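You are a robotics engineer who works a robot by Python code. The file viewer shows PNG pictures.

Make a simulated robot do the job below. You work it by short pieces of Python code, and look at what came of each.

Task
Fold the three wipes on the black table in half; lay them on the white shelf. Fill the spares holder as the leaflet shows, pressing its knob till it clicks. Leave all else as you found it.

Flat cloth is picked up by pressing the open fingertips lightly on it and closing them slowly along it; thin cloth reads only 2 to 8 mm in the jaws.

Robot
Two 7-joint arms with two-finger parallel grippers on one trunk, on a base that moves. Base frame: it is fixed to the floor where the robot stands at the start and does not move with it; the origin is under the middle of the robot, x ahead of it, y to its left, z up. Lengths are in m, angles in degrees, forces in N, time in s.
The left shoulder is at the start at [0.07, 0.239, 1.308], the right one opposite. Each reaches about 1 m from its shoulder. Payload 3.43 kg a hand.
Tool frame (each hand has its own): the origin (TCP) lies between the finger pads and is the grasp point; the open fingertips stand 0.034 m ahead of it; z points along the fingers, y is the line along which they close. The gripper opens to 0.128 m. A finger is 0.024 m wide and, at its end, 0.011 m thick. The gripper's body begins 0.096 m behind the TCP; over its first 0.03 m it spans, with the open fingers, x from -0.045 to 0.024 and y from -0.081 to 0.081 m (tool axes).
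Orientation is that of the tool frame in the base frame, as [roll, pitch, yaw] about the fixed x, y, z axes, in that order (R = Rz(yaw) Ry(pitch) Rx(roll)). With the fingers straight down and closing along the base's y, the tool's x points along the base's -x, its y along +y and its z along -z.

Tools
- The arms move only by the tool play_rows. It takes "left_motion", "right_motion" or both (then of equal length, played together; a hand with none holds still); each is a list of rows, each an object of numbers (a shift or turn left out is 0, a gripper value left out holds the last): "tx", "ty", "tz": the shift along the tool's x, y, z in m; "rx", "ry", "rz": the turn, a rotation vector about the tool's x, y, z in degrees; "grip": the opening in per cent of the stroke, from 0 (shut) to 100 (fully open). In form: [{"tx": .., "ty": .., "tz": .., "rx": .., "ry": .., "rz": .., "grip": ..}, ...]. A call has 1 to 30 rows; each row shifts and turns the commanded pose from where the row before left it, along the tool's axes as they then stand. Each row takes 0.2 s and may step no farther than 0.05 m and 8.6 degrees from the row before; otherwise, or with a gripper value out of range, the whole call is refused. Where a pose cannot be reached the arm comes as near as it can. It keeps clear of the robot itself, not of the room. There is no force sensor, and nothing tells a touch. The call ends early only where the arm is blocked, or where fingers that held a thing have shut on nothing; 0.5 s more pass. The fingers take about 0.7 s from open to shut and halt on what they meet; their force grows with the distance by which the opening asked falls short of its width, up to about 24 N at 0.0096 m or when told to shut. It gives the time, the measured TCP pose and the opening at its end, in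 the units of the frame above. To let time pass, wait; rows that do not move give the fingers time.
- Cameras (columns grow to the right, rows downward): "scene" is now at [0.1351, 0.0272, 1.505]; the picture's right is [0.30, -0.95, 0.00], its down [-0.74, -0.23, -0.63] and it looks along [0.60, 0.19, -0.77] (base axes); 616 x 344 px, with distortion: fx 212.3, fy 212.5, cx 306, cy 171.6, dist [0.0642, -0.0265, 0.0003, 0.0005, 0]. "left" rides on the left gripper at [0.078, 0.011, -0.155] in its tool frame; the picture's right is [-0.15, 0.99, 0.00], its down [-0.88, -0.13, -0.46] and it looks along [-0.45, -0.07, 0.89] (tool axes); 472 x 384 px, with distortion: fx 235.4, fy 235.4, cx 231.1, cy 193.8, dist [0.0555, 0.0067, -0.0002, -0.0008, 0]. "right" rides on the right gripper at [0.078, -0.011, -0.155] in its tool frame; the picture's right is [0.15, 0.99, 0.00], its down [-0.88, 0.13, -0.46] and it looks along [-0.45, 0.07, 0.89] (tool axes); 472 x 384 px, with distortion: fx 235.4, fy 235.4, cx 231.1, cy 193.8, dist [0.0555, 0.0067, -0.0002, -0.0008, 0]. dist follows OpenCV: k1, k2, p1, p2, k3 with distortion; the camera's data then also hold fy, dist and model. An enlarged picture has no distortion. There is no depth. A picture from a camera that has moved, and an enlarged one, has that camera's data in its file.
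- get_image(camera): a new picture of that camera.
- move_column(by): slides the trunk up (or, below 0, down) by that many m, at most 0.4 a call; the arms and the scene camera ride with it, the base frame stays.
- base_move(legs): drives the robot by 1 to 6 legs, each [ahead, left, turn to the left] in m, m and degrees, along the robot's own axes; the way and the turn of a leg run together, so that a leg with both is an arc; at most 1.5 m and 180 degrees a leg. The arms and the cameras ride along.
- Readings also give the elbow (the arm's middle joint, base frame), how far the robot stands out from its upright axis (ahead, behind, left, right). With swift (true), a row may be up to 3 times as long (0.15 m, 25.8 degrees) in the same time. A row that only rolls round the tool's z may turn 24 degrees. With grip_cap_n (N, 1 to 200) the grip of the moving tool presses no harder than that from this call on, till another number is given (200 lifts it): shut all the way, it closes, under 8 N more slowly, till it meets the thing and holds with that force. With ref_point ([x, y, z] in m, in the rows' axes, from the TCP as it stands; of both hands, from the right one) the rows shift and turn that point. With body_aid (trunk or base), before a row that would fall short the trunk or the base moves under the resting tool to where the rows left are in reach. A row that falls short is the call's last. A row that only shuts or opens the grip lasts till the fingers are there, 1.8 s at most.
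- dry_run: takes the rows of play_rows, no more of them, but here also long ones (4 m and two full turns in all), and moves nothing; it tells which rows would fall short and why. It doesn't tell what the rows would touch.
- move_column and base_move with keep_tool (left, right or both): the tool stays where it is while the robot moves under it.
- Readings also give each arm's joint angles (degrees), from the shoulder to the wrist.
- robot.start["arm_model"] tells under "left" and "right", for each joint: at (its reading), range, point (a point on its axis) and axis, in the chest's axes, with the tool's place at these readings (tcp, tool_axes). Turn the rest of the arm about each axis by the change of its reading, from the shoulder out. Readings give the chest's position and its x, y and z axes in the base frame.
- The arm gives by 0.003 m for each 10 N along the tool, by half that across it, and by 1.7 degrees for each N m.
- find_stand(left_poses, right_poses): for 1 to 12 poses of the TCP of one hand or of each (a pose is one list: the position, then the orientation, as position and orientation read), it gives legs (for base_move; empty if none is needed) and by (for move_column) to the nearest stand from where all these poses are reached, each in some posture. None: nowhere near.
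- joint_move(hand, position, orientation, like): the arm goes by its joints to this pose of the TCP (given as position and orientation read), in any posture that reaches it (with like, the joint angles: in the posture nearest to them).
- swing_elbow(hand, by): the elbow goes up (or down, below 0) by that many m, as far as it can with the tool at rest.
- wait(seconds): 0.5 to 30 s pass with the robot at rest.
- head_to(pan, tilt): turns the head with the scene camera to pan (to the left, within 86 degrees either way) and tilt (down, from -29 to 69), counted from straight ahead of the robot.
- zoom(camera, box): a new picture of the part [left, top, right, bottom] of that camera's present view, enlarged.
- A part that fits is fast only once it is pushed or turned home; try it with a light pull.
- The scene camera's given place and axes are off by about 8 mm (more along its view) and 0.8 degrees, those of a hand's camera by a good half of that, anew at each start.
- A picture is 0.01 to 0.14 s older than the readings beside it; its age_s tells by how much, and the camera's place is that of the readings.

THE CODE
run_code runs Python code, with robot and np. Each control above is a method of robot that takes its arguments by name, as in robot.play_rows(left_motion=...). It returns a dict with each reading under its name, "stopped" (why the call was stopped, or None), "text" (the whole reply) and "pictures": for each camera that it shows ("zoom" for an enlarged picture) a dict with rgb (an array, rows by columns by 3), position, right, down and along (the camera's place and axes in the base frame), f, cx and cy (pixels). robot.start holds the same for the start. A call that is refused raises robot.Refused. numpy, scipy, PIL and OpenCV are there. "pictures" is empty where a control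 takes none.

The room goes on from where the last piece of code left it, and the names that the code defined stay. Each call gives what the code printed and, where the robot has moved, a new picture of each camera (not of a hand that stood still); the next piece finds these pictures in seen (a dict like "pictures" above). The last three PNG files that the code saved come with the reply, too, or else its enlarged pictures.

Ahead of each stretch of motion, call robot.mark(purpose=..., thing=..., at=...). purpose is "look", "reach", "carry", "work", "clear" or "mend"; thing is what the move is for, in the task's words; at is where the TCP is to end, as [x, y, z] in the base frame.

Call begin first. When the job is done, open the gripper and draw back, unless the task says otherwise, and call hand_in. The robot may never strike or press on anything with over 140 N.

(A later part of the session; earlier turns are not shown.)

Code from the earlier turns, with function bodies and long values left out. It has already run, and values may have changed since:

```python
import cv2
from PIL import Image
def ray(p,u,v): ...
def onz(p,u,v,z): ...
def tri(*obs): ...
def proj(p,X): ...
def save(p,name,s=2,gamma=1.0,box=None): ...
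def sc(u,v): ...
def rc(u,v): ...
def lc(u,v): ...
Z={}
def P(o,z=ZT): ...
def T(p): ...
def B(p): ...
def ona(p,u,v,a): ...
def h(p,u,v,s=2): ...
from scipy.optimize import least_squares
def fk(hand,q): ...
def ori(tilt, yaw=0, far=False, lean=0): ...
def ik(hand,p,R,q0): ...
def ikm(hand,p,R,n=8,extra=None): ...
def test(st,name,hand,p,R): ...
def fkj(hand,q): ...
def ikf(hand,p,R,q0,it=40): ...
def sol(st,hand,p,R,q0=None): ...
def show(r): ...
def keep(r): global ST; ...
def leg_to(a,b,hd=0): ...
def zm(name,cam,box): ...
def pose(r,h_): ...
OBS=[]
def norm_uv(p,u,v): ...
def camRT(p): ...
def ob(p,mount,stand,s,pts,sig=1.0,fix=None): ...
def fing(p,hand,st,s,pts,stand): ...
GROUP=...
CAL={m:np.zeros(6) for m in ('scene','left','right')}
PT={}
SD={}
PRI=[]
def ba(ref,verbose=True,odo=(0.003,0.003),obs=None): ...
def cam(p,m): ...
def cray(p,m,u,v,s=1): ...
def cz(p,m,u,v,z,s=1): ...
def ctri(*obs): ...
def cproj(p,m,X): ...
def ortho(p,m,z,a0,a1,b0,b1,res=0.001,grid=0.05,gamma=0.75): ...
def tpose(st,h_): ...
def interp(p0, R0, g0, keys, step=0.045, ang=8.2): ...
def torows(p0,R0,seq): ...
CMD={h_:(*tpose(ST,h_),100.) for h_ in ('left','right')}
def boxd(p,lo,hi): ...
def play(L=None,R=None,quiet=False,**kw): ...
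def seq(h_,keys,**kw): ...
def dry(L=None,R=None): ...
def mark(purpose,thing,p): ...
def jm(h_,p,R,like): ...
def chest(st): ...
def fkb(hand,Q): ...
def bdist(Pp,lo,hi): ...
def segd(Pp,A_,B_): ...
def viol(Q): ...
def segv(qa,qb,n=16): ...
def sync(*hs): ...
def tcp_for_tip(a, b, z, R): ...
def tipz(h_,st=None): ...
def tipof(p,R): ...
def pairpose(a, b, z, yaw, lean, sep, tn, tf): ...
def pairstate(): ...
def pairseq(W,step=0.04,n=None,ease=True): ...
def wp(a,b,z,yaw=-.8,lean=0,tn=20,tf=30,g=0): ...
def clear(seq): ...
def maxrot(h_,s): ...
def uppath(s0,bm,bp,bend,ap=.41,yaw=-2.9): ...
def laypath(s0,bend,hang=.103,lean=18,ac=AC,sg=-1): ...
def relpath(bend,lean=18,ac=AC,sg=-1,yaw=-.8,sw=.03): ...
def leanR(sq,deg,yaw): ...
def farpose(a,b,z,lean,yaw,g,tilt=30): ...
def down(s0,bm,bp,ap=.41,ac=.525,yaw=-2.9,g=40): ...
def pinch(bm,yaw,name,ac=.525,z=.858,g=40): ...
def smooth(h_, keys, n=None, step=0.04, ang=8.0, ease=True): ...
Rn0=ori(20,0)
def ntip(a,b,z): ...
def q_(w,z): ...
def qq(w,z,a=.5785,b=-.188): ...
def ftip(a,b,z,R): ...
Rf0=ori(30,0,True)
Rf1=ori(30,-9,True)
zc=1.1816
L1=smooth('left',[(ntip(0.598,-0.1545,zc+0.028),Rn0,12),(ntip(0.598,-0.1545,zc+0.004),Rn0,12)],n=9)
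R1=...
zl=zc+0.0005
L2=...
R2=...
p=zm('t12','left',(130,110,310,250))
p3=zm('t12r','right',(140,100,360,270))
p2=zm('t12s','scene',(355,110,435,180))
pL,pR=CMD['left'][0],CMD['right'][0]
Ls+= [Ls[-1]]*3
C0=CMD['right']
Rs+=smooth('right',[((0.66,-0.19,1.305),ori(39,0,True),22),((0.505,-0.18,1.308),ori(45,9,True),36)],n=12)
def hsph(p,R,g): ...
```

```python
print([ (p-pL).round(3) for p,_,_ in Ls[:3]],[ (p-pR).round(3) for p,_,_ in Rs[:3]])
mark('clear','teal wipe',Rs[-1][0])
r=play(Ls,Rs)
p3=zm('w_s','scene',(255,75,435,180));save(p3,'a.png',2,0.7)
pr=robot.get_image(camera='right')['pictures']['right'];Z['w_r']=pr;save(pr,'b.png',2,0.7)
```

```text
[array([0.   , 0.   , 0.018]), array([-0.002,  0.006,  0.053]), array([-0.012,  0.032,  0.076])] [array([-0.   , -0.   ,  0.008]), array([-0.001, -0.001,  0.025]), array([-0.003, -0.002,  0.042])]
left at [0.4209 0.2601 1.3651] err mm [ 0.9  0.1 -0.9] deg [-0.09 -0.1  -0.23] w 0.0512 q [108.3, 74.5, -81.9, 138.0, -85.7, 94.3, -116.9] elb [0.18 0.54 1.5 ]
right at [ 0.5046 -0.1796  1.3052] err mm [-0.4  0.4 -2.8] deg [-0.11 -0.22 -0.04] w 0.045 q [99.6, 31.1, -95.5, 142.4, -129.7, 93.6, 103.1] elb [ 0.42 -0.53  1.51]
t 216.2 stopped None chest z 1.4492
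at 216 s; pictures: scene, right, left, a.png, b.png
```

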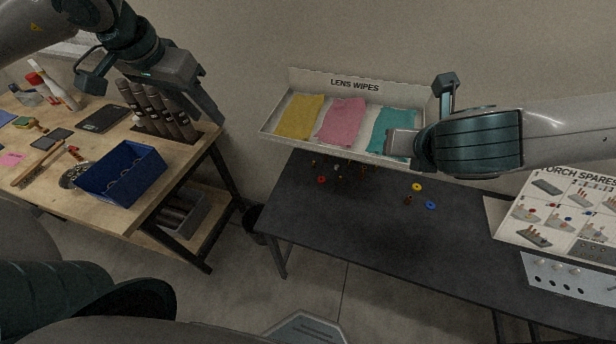

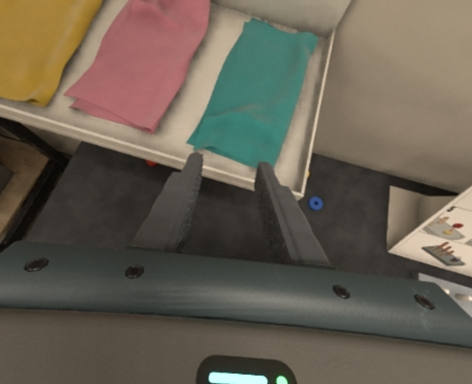

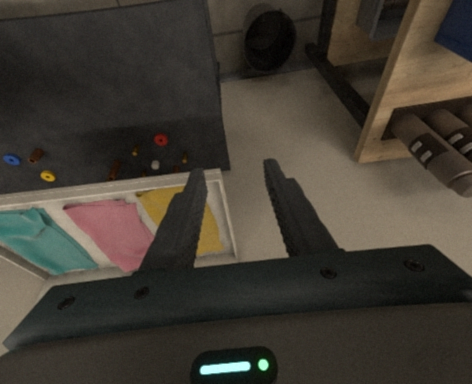

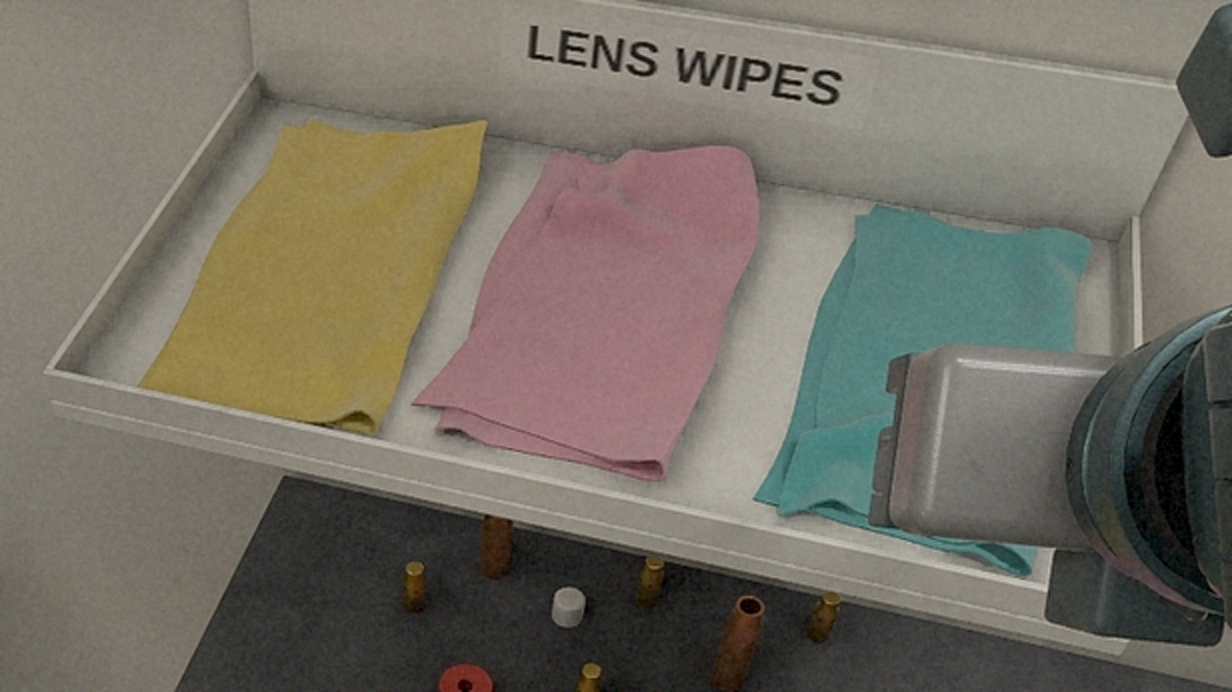

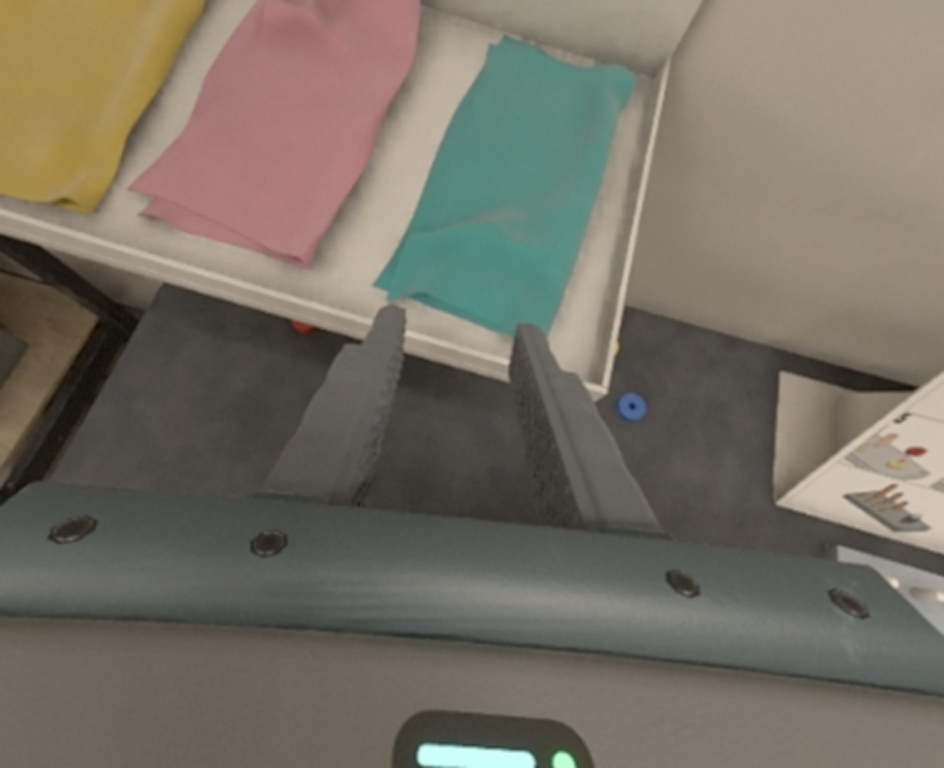

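```python
mark('look','spares holder',CMD['right'][0])
r=keep(robot.head_to(pan=-27,tilt=35));show(r)
ps=robot.get_image(camera='scene')['pictures']['scene'];Z['hs_hi']=ps;save(ps,'a.png',2,0.8)
print(cproj(ps,'scene',np.array([[0.457,-0.692,0.882],[0.57,-0.692,0.882],[0.457,-0.989,0.882],[0.57,-0.989,0.882],[0.607,-0.63,0.86],[0.75,-1.05,1.12],[0.75,-0.63,1.12]])))
```

```text
t 217.7 stopped None base [0.0453, -0.0908, 42.9] chest [-0.0232 -0.0987  1.4492]
  left [0.4208 0.2604 1.365 ] z [ 0.344 -0.003 -0.939] y [ 0.004  1.    -0.002] w 0.0512 q [108.2, 74.5, -81.9, 138.0, -85.7, 94.3, -117.0] elb [0.18 0.54 1.5 ]
  right [ 0.5046 -0.1794  1.3052] z [ 0.701  0.109 -0.705] y [ 0.156 -0.988  0.002] w 0.045 q [99.6, 31.1, -95.5, 142.4, -129.7, 93.7, 103.1] elb [ 0.42 -0.53  1.51]
[[386.1269 246.0579]
 [367.997  226.7811]
 [434.8323 221.393 ]
 [414.4486 205.8521]
 [351.5562 229.0163]
 [407.2247 146.5782]
 [338.6737 168.2851]]
at 218 s; pictures: scene, a.png
```

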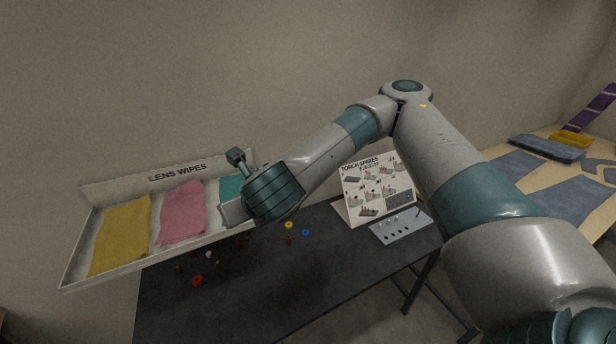

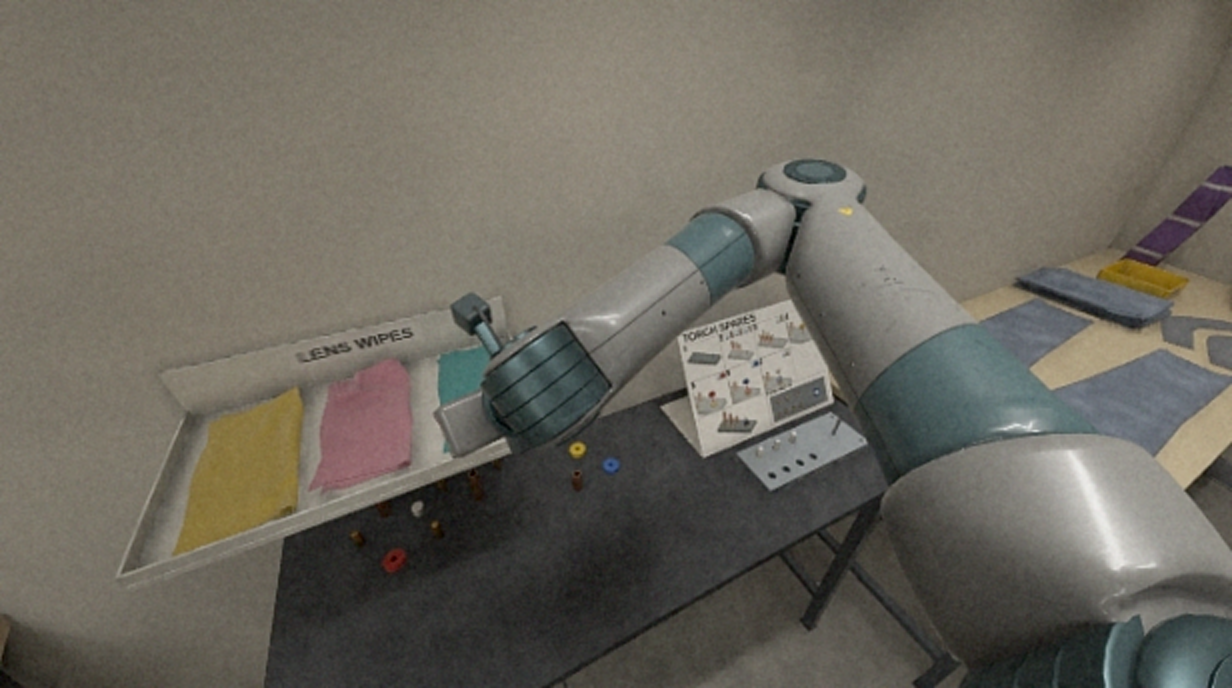

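```python
p=zm('H_hi','scene',(350,196,452,254));save(p,'a.png',2,0.8)
p=zm('Lf1','scene',(330,146,432,204));save(p,'b.png',2,0.8)
p=zm('Lf2','scene',(330,178,432,236));save(p,'c.png',2,0.8)
```

```text
at 218 s; pictures: a.png, b.png, c.png
```

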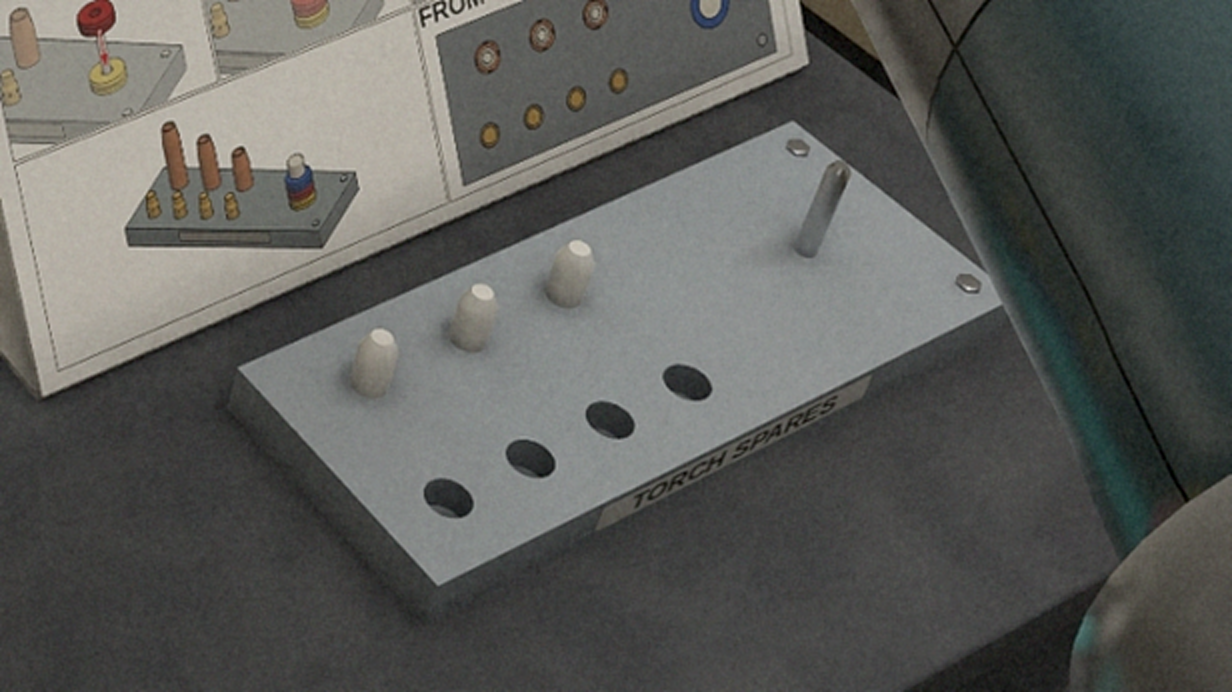

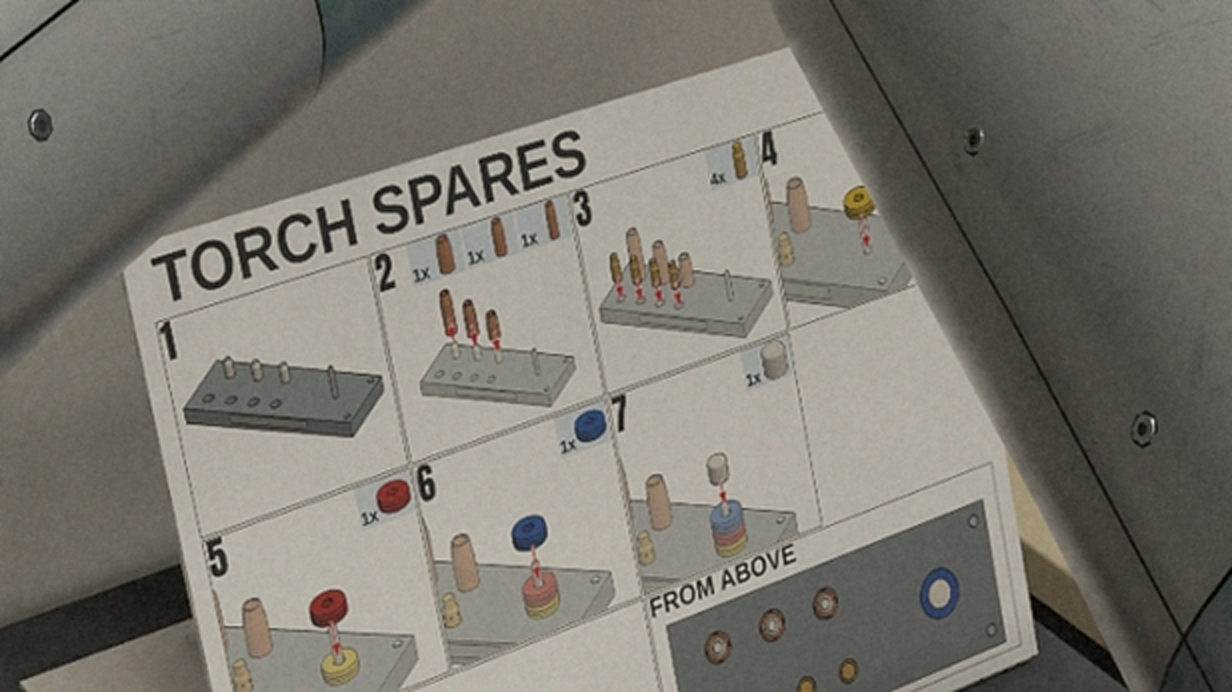

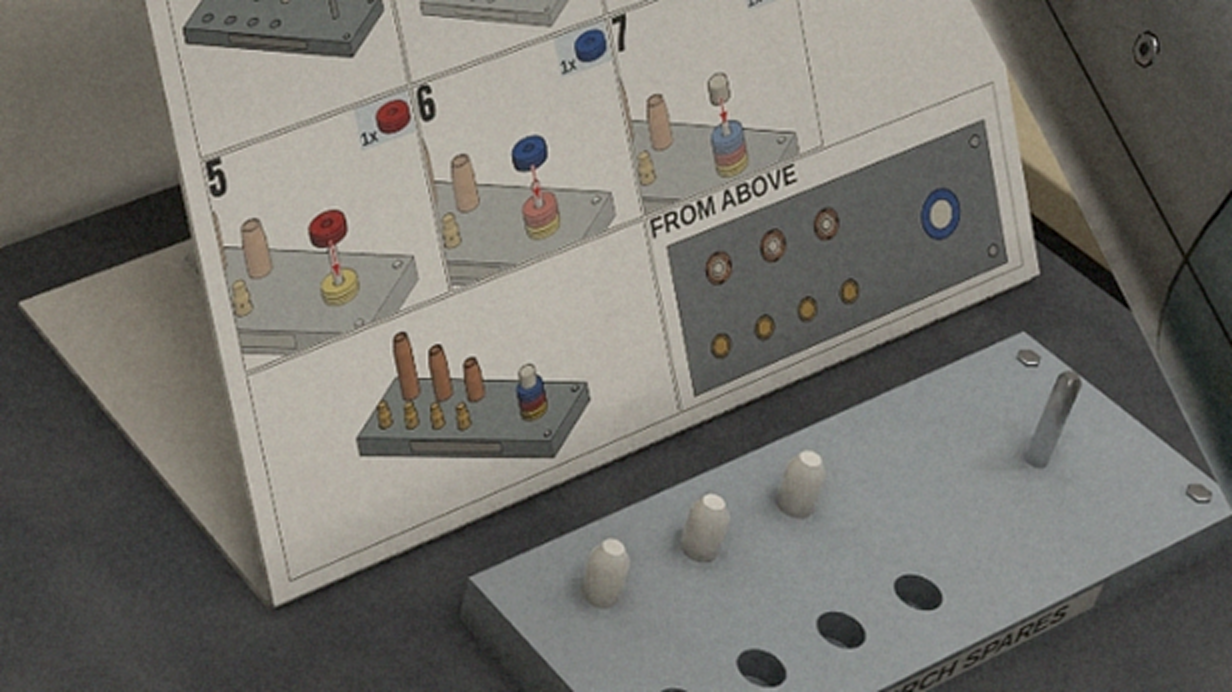

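```python
sync()
mark('reach','long nozzle',CMD['right'][0]+[0,0,-0.345])
r=keep(robot.move_column(by=-0.345));show(r);sync()
ps=robot.get_image(camera='scene')['pictures']['scene'];Z['hs_lo']=ps;save(ps,'a.png',2,0.8)
pr=robot.get_image(camera='right')['pictures']['right'];Z['r_lo']=pr;save(pr,'b.png',2,0.7)
print(cproj(ps,'scene',np.array([[0.457,-0.692,0.882],[0.57,-0.692,0.882],[0.457,-0.989,0.882],[0.57,-0.989,0.882]])))
PARTS=dict(nL=(0.7472,-0.1372,0.935),nM=(0.7999,0.0422,0.919),nS=(0.6707,-0.3353,0.9025),d1=(0.7475,0.0886,0.8983),d2=(0.8008,-0.0711,0.8983),d3=(0.6947,-0.0478,0.8983),d4=(0.8034,-0.1925,0.8983),yel=(0.7606,-0.373,0.8687),red=(0.6805,0.0329,0.8687),blue=(0.6822,-0.4232,0.8687),wh=(0.7719,-0.0189,0.8746))
for k,v in PARTS.items(): print(k,cproj(ps,'scene',np.array(v)).round(1),cproj(pr,'right',np.array(v)).round(1))
```

```text
t 223.1 stopped None base [0.0453, -0.0908, 42.9] chest [-0.0243 -0.0992  1.105 ]
  left [0.421  0.2596 1.0209] z [ 0.345 -0.003 -0.938] y [ 0.004  1.    -0.002] w 0.0512 q [110.2, 74.4, -84.1, 137.8, -85.7, 93.6, -117.0] elb [0.17 0.54 1.16]
  right [ 0.5048 -0.1795  0.9618] z [ 0.701  0.109 -0.705] y [ 0.156 -0.988  0.002] w 0.045 q [99.7, 31.1, -95.5, 142.1, -129.6, 93.5, 102.9] elb [ 0.42 -0.53  1.17]
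[[407.3951 181.8244]
 [382.504  164.7843]
 [466.3093 158.9721]
 [438.3684 145.9913]]
nL [[214.2 168.7]] [[244.3 -17.1]]
nM [[150.7 179.8]] [[102.7 -86.5]]
nS [[281.8 172.5]] [[390.  109.5]]
d1 [[133.3 200.2]] [[ 52.6 -47.3]]
d2 [[193.7 174.8]] [[200.  -28.5]]
d3 [[187.6 196.1]] [[155.3  27.1]]
d4 [[231. 165.]] [[290.3  -1.1]]
yel [[283.  164.7]] [[402.2  79. ]]
red [[159.4 216. ]] [[92.1 37.5]]
blue [[303.7 171.7]] [[437.9 136.3]]
wh [[178.8 190. ]] [[156.7  -4.6]]
at 223 s; pictures: scene, right, left, a.png, b.png
```

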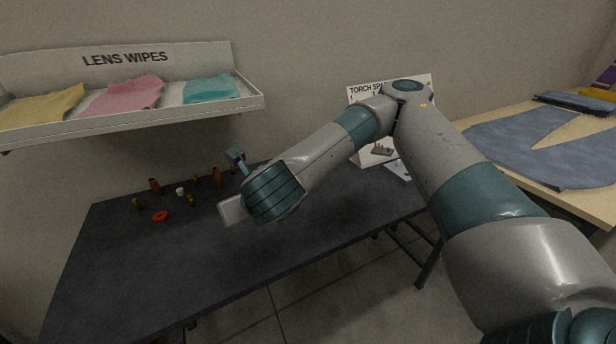

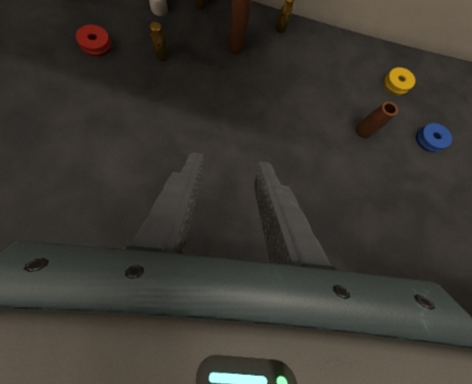

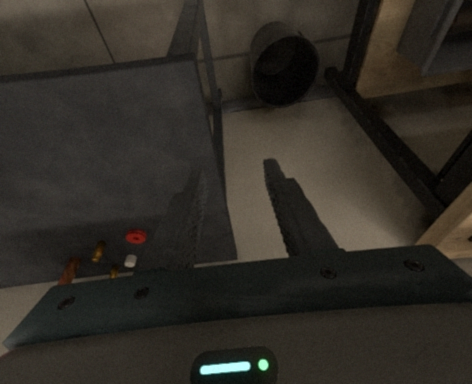

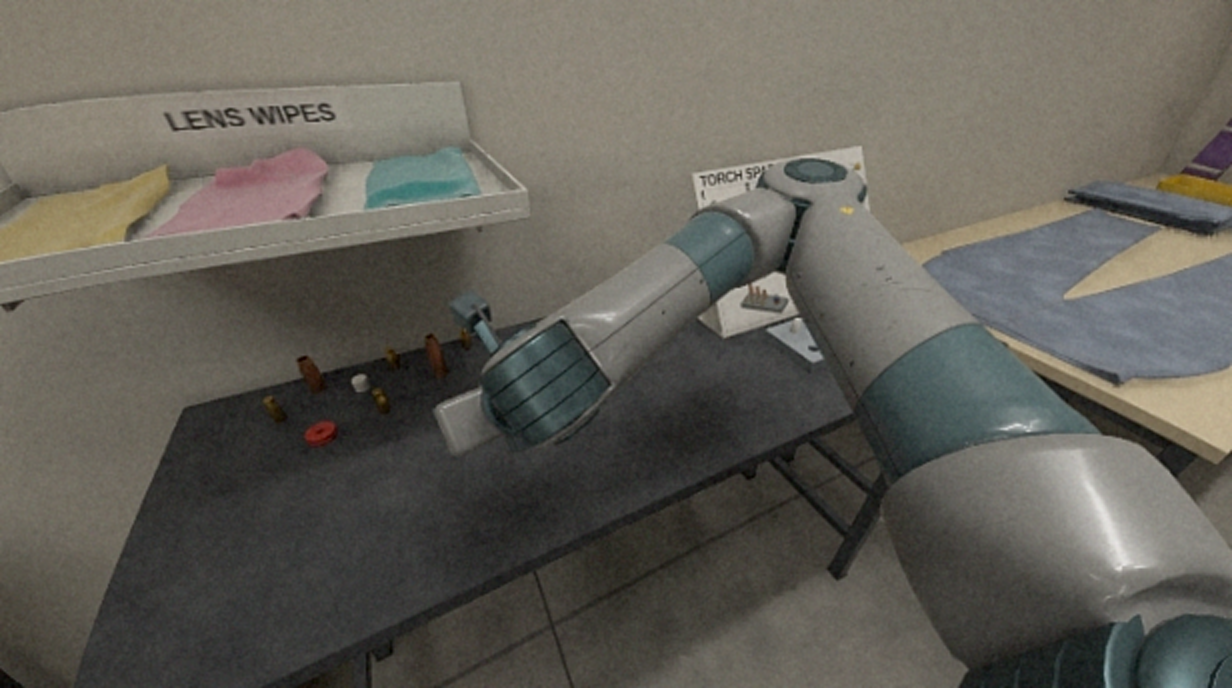

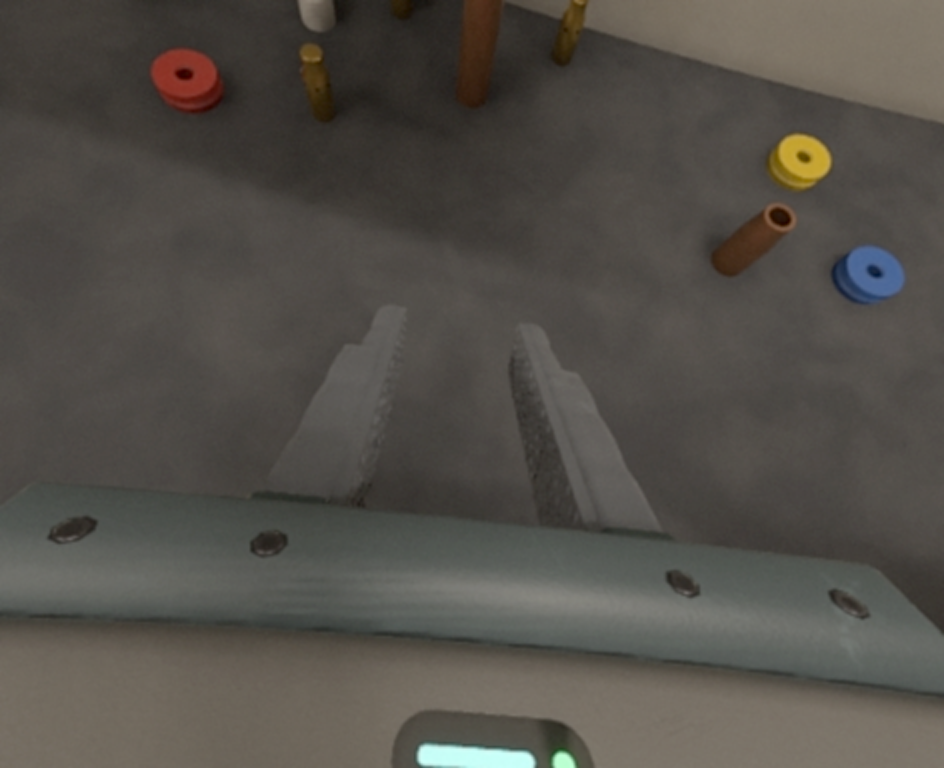

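```python
p=zm('P_s1','scene',(126,160,242,226));save(p,'a.png',2,0.6)
p=zm('P_r1','right',(350,55,460,165));save(p,'b.png',2,0.7)
p=zm('W_lo','scene',(0,50,250,140));save(p,'c.png',2,0.7)
p=zm('P_r2','right',(70,0,180,90))
p=zm('P_r3','right',(200,0,310,90))
```

```text
at 223 s; pictures: a.png, b.png, c.png
```

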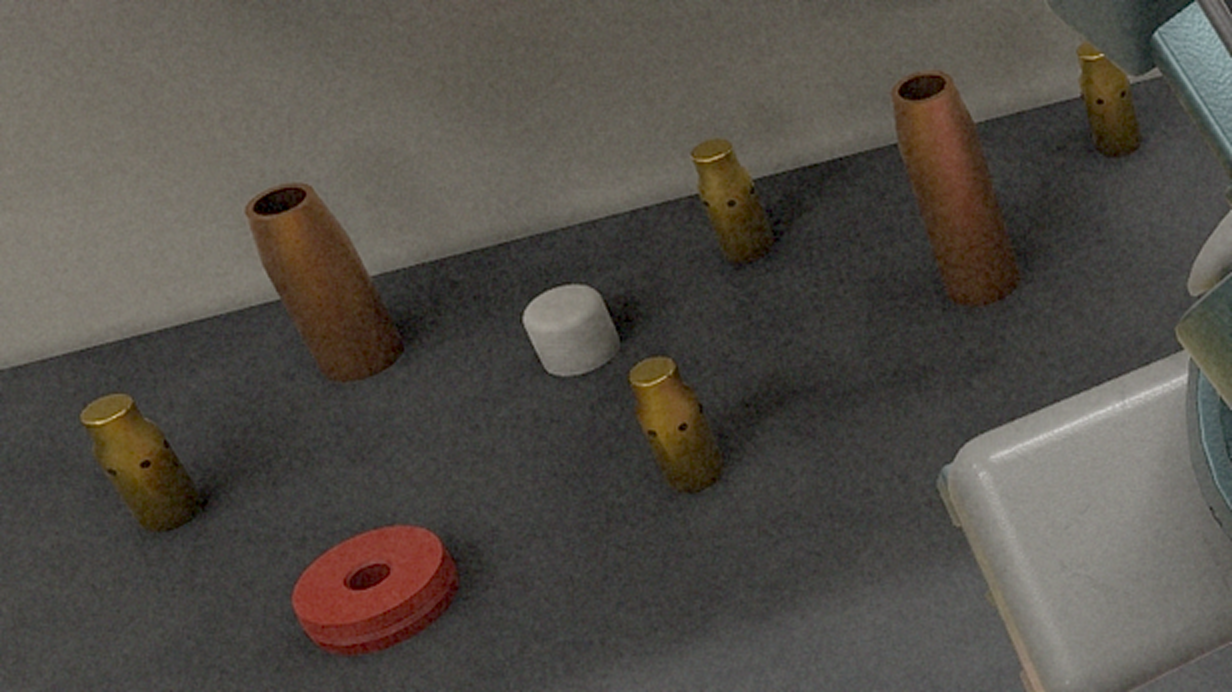

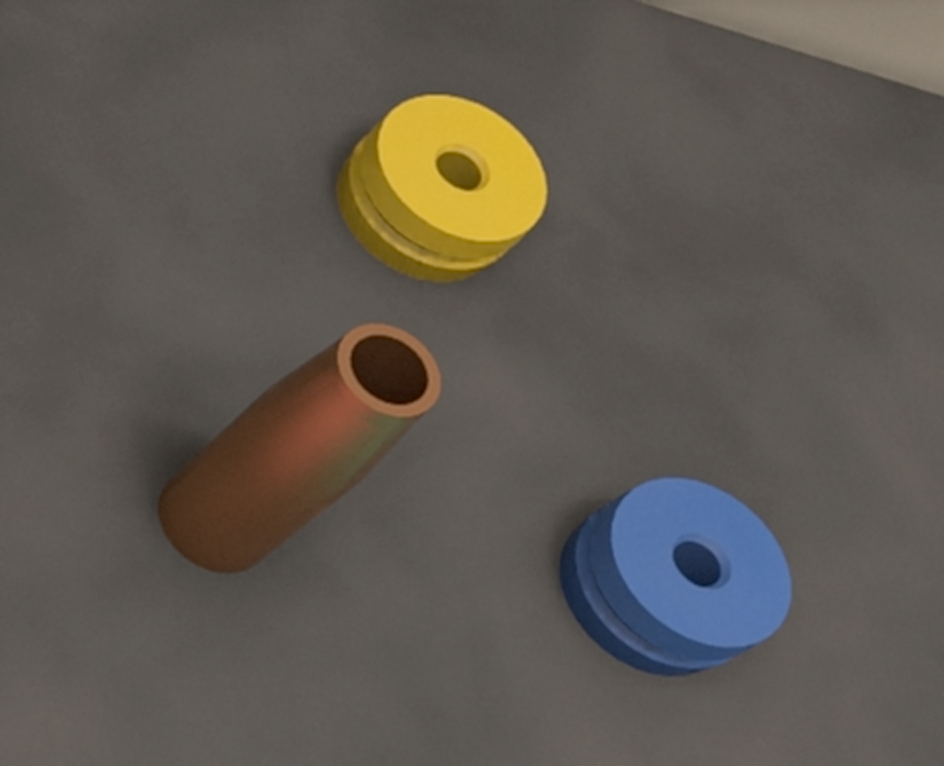

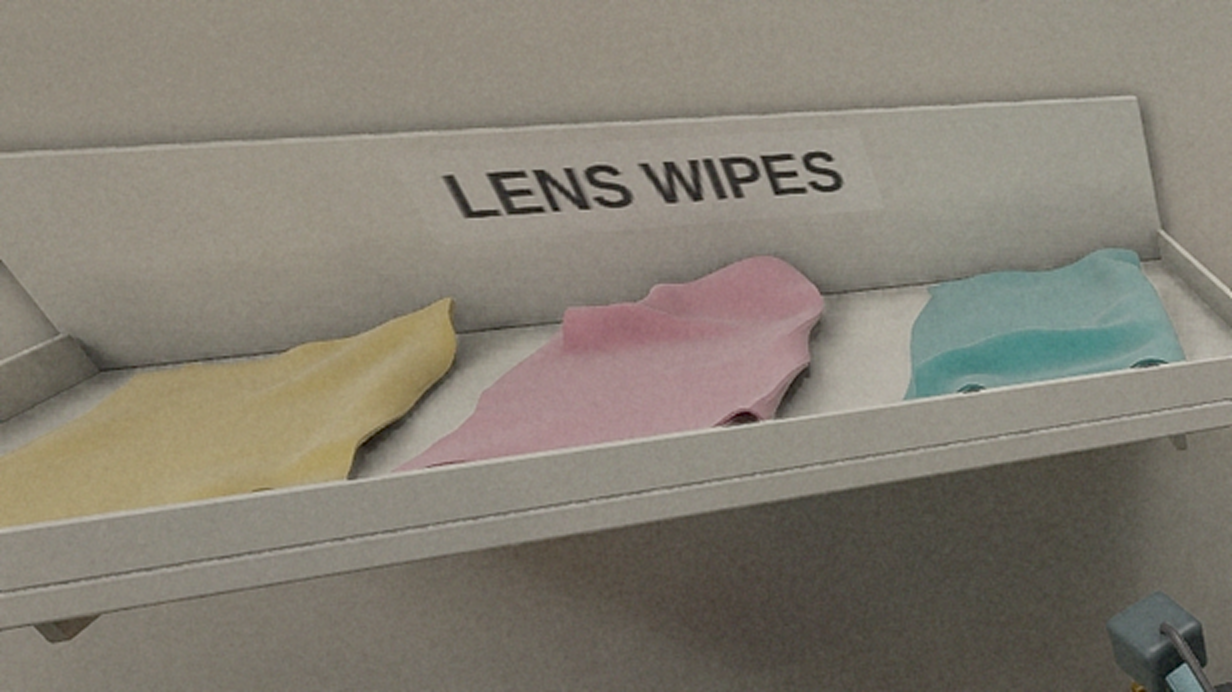

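```python
from scipy.ndimage import map_coordinates, gaussian_filter
def circ(c,r,th): return np.array(c)+np.c_[r*np.cos(th),r*np.sin(th),0*th]
def edges_along(p,uv,nr,search,sg=0.8,pol=0):
    key='_g%.1f'%sg
    if key not in p: p[key]=np.stack([gaussian_filter((p['rgb'][...,k]/255.)**.7,sg) for k in range(3)],-1)
    G=p[key];t=np.arange(-search,search+.01,.25);P=uv[:,None]+t[None,:,None]*nr[:,None]
    V=np.stack([map_coordinates(G[...,k],[P[...,1],P[...,0]],order=1,mode='nearest') for k in range(3)],-1)
    D=(V[:,4:]-V[:,:-4]);g=np.linalg.norm(D,axis=2);tt=t[2:-2]
    if pol: g=g*(np.sign(D.sum(2))==pol)
    g=gaussian_filter(g,(0,1.5));gw=g*np.exp(-.5*(tt/(search*1.0))**2);i=gw.argmax(1);out=[]
    for k,j in enumerate(i):
        lo,hi=max(0,j-5),min(len(tt),j+6);w=np.maximum(g[k,lo:hi]-.6*g[k,j],0)+1e-9;out.append((tt[lo:hi]*w).sum()/w.sum())
    H,W=G.shape[:2];ok=(uv[:,0]>2)&(uv[:,0]<W-3)&(uv[:,1]>2)&(uv[:,1]<H-3)
    return np.array(out),g[np.arange(len(i)),i]*ok
DRAW=[]
def fitc(p,m,c,r,arc=(0,360),search=(7,4,2.5),pol=0,fixr=False,N=72,free='abr'):
    # horizontal circle, height fixed; arc in degrees from +a toward +b
    arcs=arc if isinstance(arc[0],(tuple,list)) else [arc]
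    th=np.radians(np.concatenate([np.linspace(a0,a1,max(6,int(N*(a1-a0)/360)),endpoint=False) for a0,a1 in arcs]));x=np.r_[c,r].astype(float);idx=['abzr'.index(k) for k in (free.replace('r','') if fixr else free)]
    for s in search:
        uv=cproj(p,m,circ(x[:3],x[3],th));tg=cproj(p,m,circ(x[:3],x[3],th+.01))-uv;nr=np.c_[tg[:,1],-tg[:,0]];nr/=np.linalg.norm(nr,axis=1)[:,None]
        nr*=np.sign(((uv-cproj(p,m,x[:3]))*nr).sum(1))[:,None]
        d,g=edges_along(p,uv,nr,s,pol=pol);E=uv+d[:,None]*nr;w=np.clip(g/np.percentile(g,70),0,1)
        def f(y):
            z=x.copy();z[idx]=y;return w*((cproj(p,m,circ(z[:3],z[3],th))-E)*nr).sum(1)
        so=least_squares(f,x[idx],loss='cauchy',f_scale=.5,x_scale=1e-3);x[idx]=so.x
    DRAW.append((id(p),cproj(p,m,circ(x[:3],x[3],np.linspace(0,6.283,60))),E))
    return x,round(float(np.median(abs(so.fun))),2),cproj(p,m,x[:3])[0]
def overlay(p,name,s=2,gamma=.7,extra=()):
    im=cv2.resize((255*(p['rgb']/255.)**gamma).astype(np.uint8),None,fx=s,fy=s,interpolation=cv2.INTER_CUBIC)
    for i,C,E in DRAW:
        if i==id(p):
            for u,v in (C[::2]+.5)*s-.5: cv2.circle(im,(int(round(u)),int(round(v))),1,(0,255,0),-1)
    for X in extra:
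        for u,v in (np.atleast_2d(X)+.5)*s-.5: cv2.circle(im,(int(round(u)),int(round(v))),1,(255,0,255),-1)
    Image.fromarray(im).save(name)
M={}
def meas(key,m,name,uv2,z,r,s=2,**kw):
    p=Z[key];c=cz(p,m,*uv2,z,s);x,e,uv=fitc(p,m,c,r,**kw);M[(key,name)]=(m,uv,x[3]/np.linalg.norm(x[:3]-cam(p,m)[1]))
    print(key,name,x[:3].round(4),'dia %.1f'%(x[3]*2000),'res',e);return x
for n,uv,z,r in [('nL',(922,87),.935,.009),('nM',(279,201),.919,.009),('d1',(107,409),.8983,.0058),('d2',(712,151),.8983,.0058),('d3',(652,372),.8983,.0058),('red',(368,576),.8687,.0175)]:
    meas('P_s1','scene',n,uv,z,r)
for n,uv,z,r in [('yel',(462,168),.8687,.0175),('blue',(700,562),.8687,.0175),('nS',(389,370),.9025,.009)]:
    meas('P_r1','right',n,uv,z,r)
for n,uv in [('h1',(448,498)),('h2',(530,458)),('h3',(610,420)),('h4',(687,382))]: meas('H_hi','scene',n,uv,.882,.009,pol=1)
for n,uv in [('pg1',(380,337)),('pg2',(482,292)),('pg3',(580,248))]: meas('H_hi','scene',n,uv,.909,.0042,pol=-1,search=(3,2))
overlay(Z['P_s1'],'a.png');overlay(Z['P_r1'],'b.png');overlay(Z['H_hi'],'c.png')
print(CAL,GROUP,PRI,sorted(PT))
```

```text
P_s1 nL [ 0.7493 -0.1393  0.935 ] dia 13.7 res 0.1
P_s1 nM [0.8028 0.0407 0.919 ] dia 13.7 res 0.05
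P_s1 d1 [0.7503 0.0876 0.8983] dia 12.5 res 0.17
P_s1 d2 [ 0.8033 -0.0726  0.8983] dia 12.5 res 0.18
P_s1 d3 [ 0.6965 -0.0495  0.8983] dia 12.2 res 0.25
P_s1 red [0.6829 0.0316 0.8687] dia 36.3 res 0.06
P_r1 yel [ 0.7622 -0.3728  0.8687] dia 36.2 res 0.04
P_r1 blue [ 0.6836 -0.4228  0.8687] dia 36.1 res 0.05
P_r1 nS [ 0.6721 -0.3352  0.9025] dia 13.6 res 0.05
H_hi h1 [ 0.4883 -0.7222  0.882 ] dia 17.4 res 0.05
H_hi h2 [ 0.4877 -0.7622  0.882 ] dia 17.4 res 0.04
H_hi h3 [ 0.4871 -0.802   0.882 ] dia 17.4 res 0.04
H_hi h4 [ 0.4866 -0.842   0.882 ] dia 17.4 res 0.06
H_hi pg1 [ 0.5421 -0.733   0.909 ] dia 8.1 res 0.06
H_hi pg2 [ 0.5414 -0.7829  0.909 ] dia 8.0 res 0.03
H_hi pg3 [ 0.5406 -0.8328  0.909 ] dia 8.0 res 0.03
{'scene': array([ 0.0065, -0.001 ,  0.0021, -0.0111, -0.0034,  0.0125]), 'left': array([-0.0041, -0.004 , -0.0018, -0.0053,  0.0039, -0.0019]), 'right': array([ 0.0011,  0.0008,  0.0061, -0.0108,  0.0014,  0.0113])} {'pNL': 'cloth', 'pNR': 'cloth', 'pFR': 'cloth', 'pFL': 'cloth', 'yNR': 'cloth', 'yFR': 'cloth', 'yFL': 'cloth', 'yNL': 'cloth', 'tNL': 'cloth', 'tNR': 'cloth', 'tFL': 'cloth', 'tFR': 'cloth', 'hFL': 'hold', 'hNL': 'hold', 'hNR': 'hold', 'hFR': 'hold', 'sBR': 'rim', 'sFR': 'rim', 'sBL': 'rim', 'sTR': 'stop', 'sTL': 'stop', 'red': 'rol', 'yel': 'rol', 'blue': 'rol', 'd1': 'dif', 'd2': 'dif', 'd3': 'dif', 'd4': 'dif', 'sFL': 'rim', 'sBRf': 'sfl', 'sBLf': 'sfl', 'h1': 'hold', 'h2': 'hold', 'h3': 'hold', 'h4': 'hold', 'pinb': 'hold', 'pg1': 'peg', 'pg2': 'peg', 'pg3': 'peg'} [] ['blue', 'd1', 'd2', 'd3', 'd4', 'h1', 'h2', 'h3', 'h4', 'hFL', 'hFR', 'hNL', 'hNR', 'nL', 'nM', 'nS', 'pFL', 'pFR', 'pNL', 'pNR', 'pg1', 'pg2', 'pg3', 'pinb', 'red', 'sBL', 'sBLf', 'sBR', 'sBRf', 'sFL', 'sFR', 'sFRb', 'sTL', 'sTR', 'tFL', 'tFR', 'tNL', 'tNR', 'tabFL', 'wh', 'yFL',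 'yFR', 'yNL', 'yNR', 'yel']
at 223 s; pictures: a.png, b.png, c.png
```

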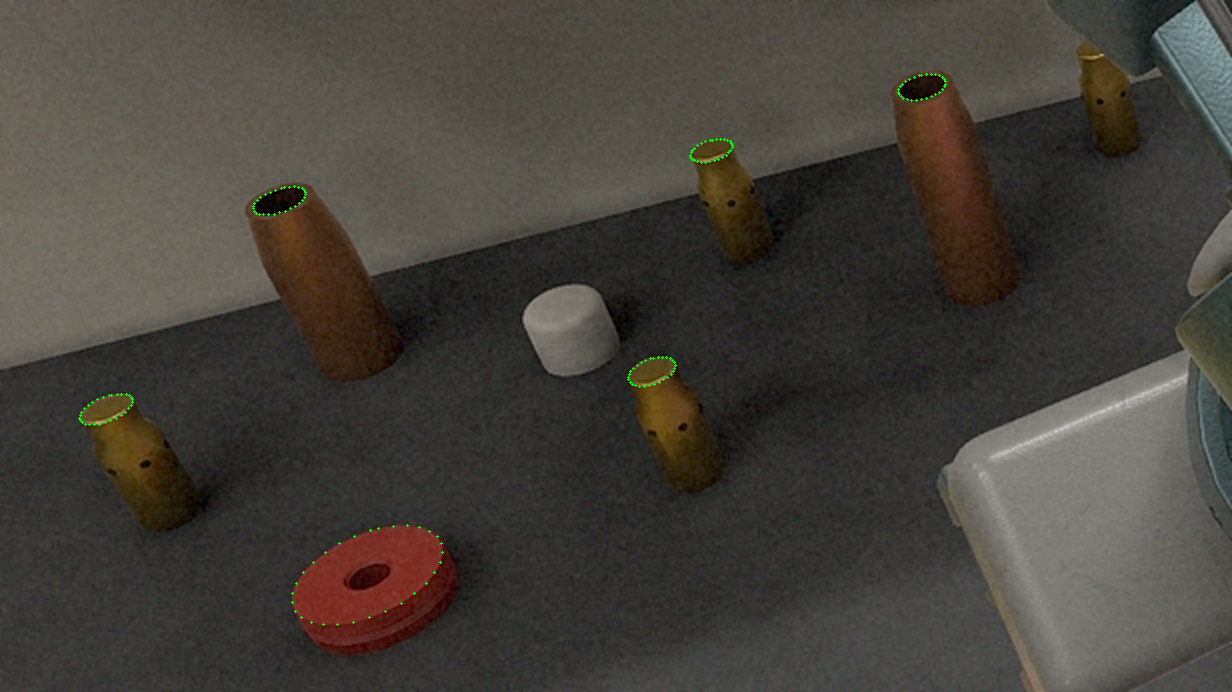

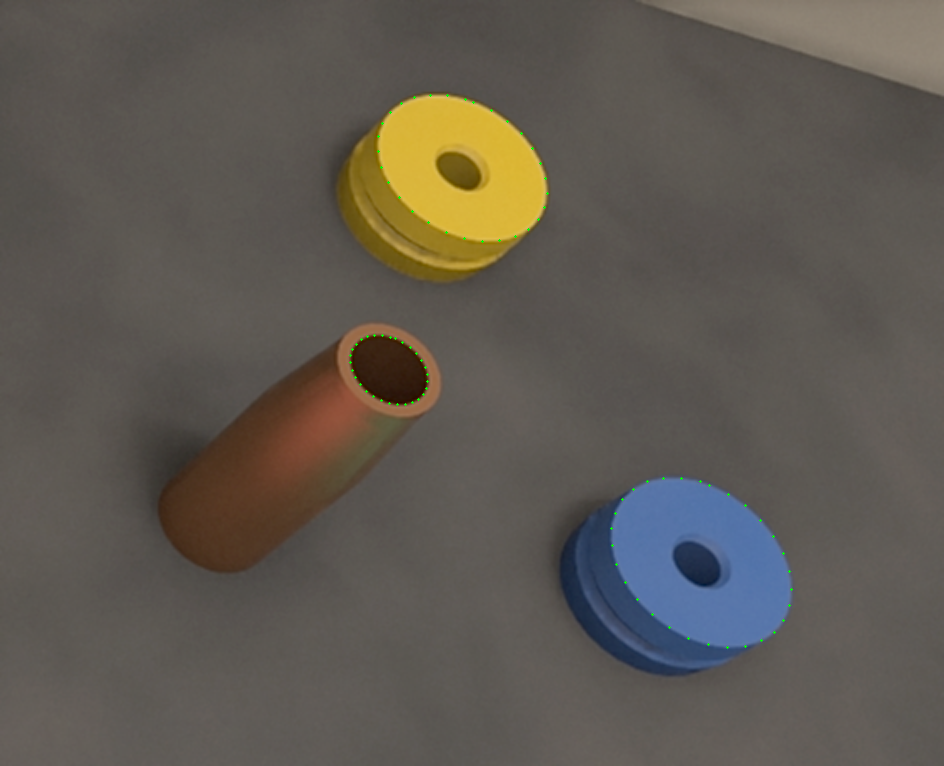

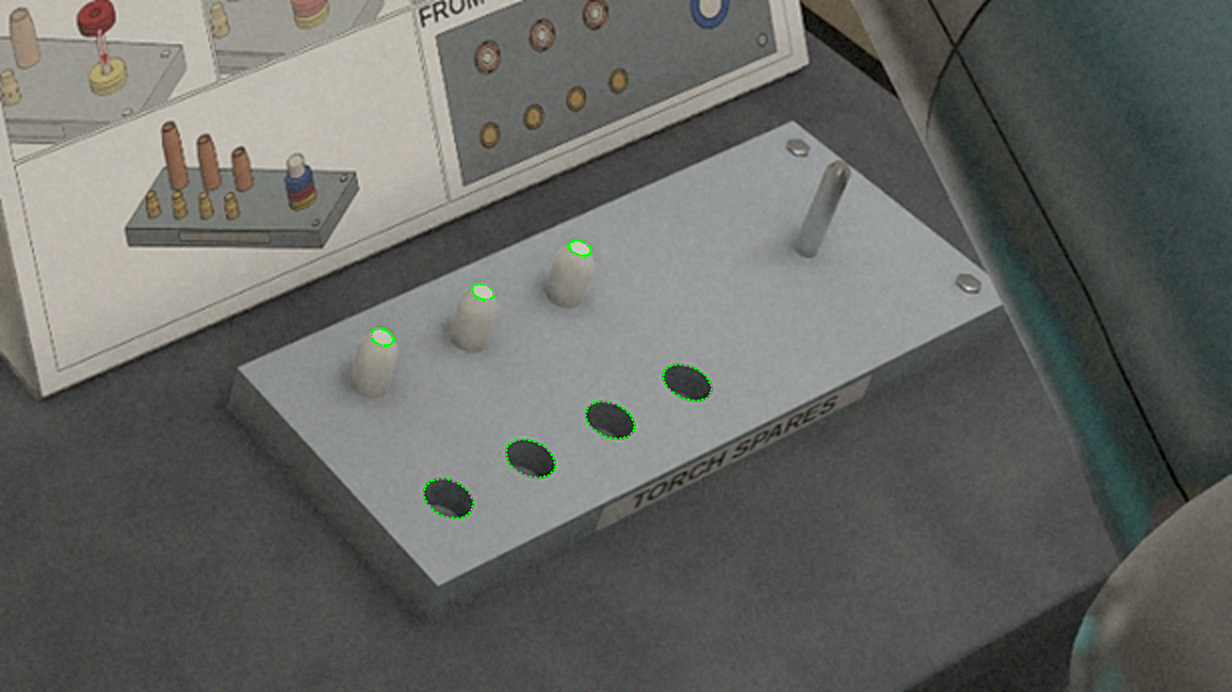

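```python
def meas3(key,m,name,X,r,**kw):
    p=Z[key];x,e,uv=fitc(p,m,np.array(X,float),r,**kw);M[(key,name)]=(m,uv,x[3]/np.linalg.norm(x[:3]-cam(p,m)[1]))
    print(key,name,x[:3].round(4),'dia %.1f'%(x[3]*2000),'res',e);return x
meas3('P_r2','right','red',(0.682,0.0325,0.8687),.018)
meas3('P_r2','right','d3',(0.696,-0.0485,0.8983),.006)
overlay(Z['P_r2'],'a.png',gamma=.6);overlay(Z['P_r3'],'b.png',gamma=.6)
print(len(OBS),[(k,sum(1 for o in OBS if o['st']==k)) for k in range(5)],SD)
print([(o['n'],o['m'],o['st']) for o in OBS if o['n'][:2] in('pg','pi') or o['fix'] is not None])
```

```text
P_r2 red [0.682  0.0336 0.8687] dia 36.3 res 0.06
P_r2 d3 [ 0.696  -0.0474  0.8983] dia 12.2 res 0.22
184 [(0, 41), (1, 89), (2, 30), (3, 24), (4, 0)] {0: array([-0.0007, -0.0012, -0.0006]), 1: array([ 0.0005, -0.0002, -0.0001]), 2: array([ 0.0004, -0.0001,  0.0004])}
[((1, -1), 'right', 1), ((-1, -1), 'right', 1), ((1, 1), 'right', 1), ((-1, 1), 'right', 1), ((1, -1), 'left', 1), ((-1, -1), 'left', 1), ((1, 1), 'left', 1), ((-1, 1), 'left', 1), ((1, -1), 'right', 1), ((1, 1), 'right', 1), ('pg1', 'scene', 1), ('pg2', 'scene', 1), ('pg3', 'scene', 1), ('pinb', 'scene', 1)]
at 223 s; pictures: a.png, b.png
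```

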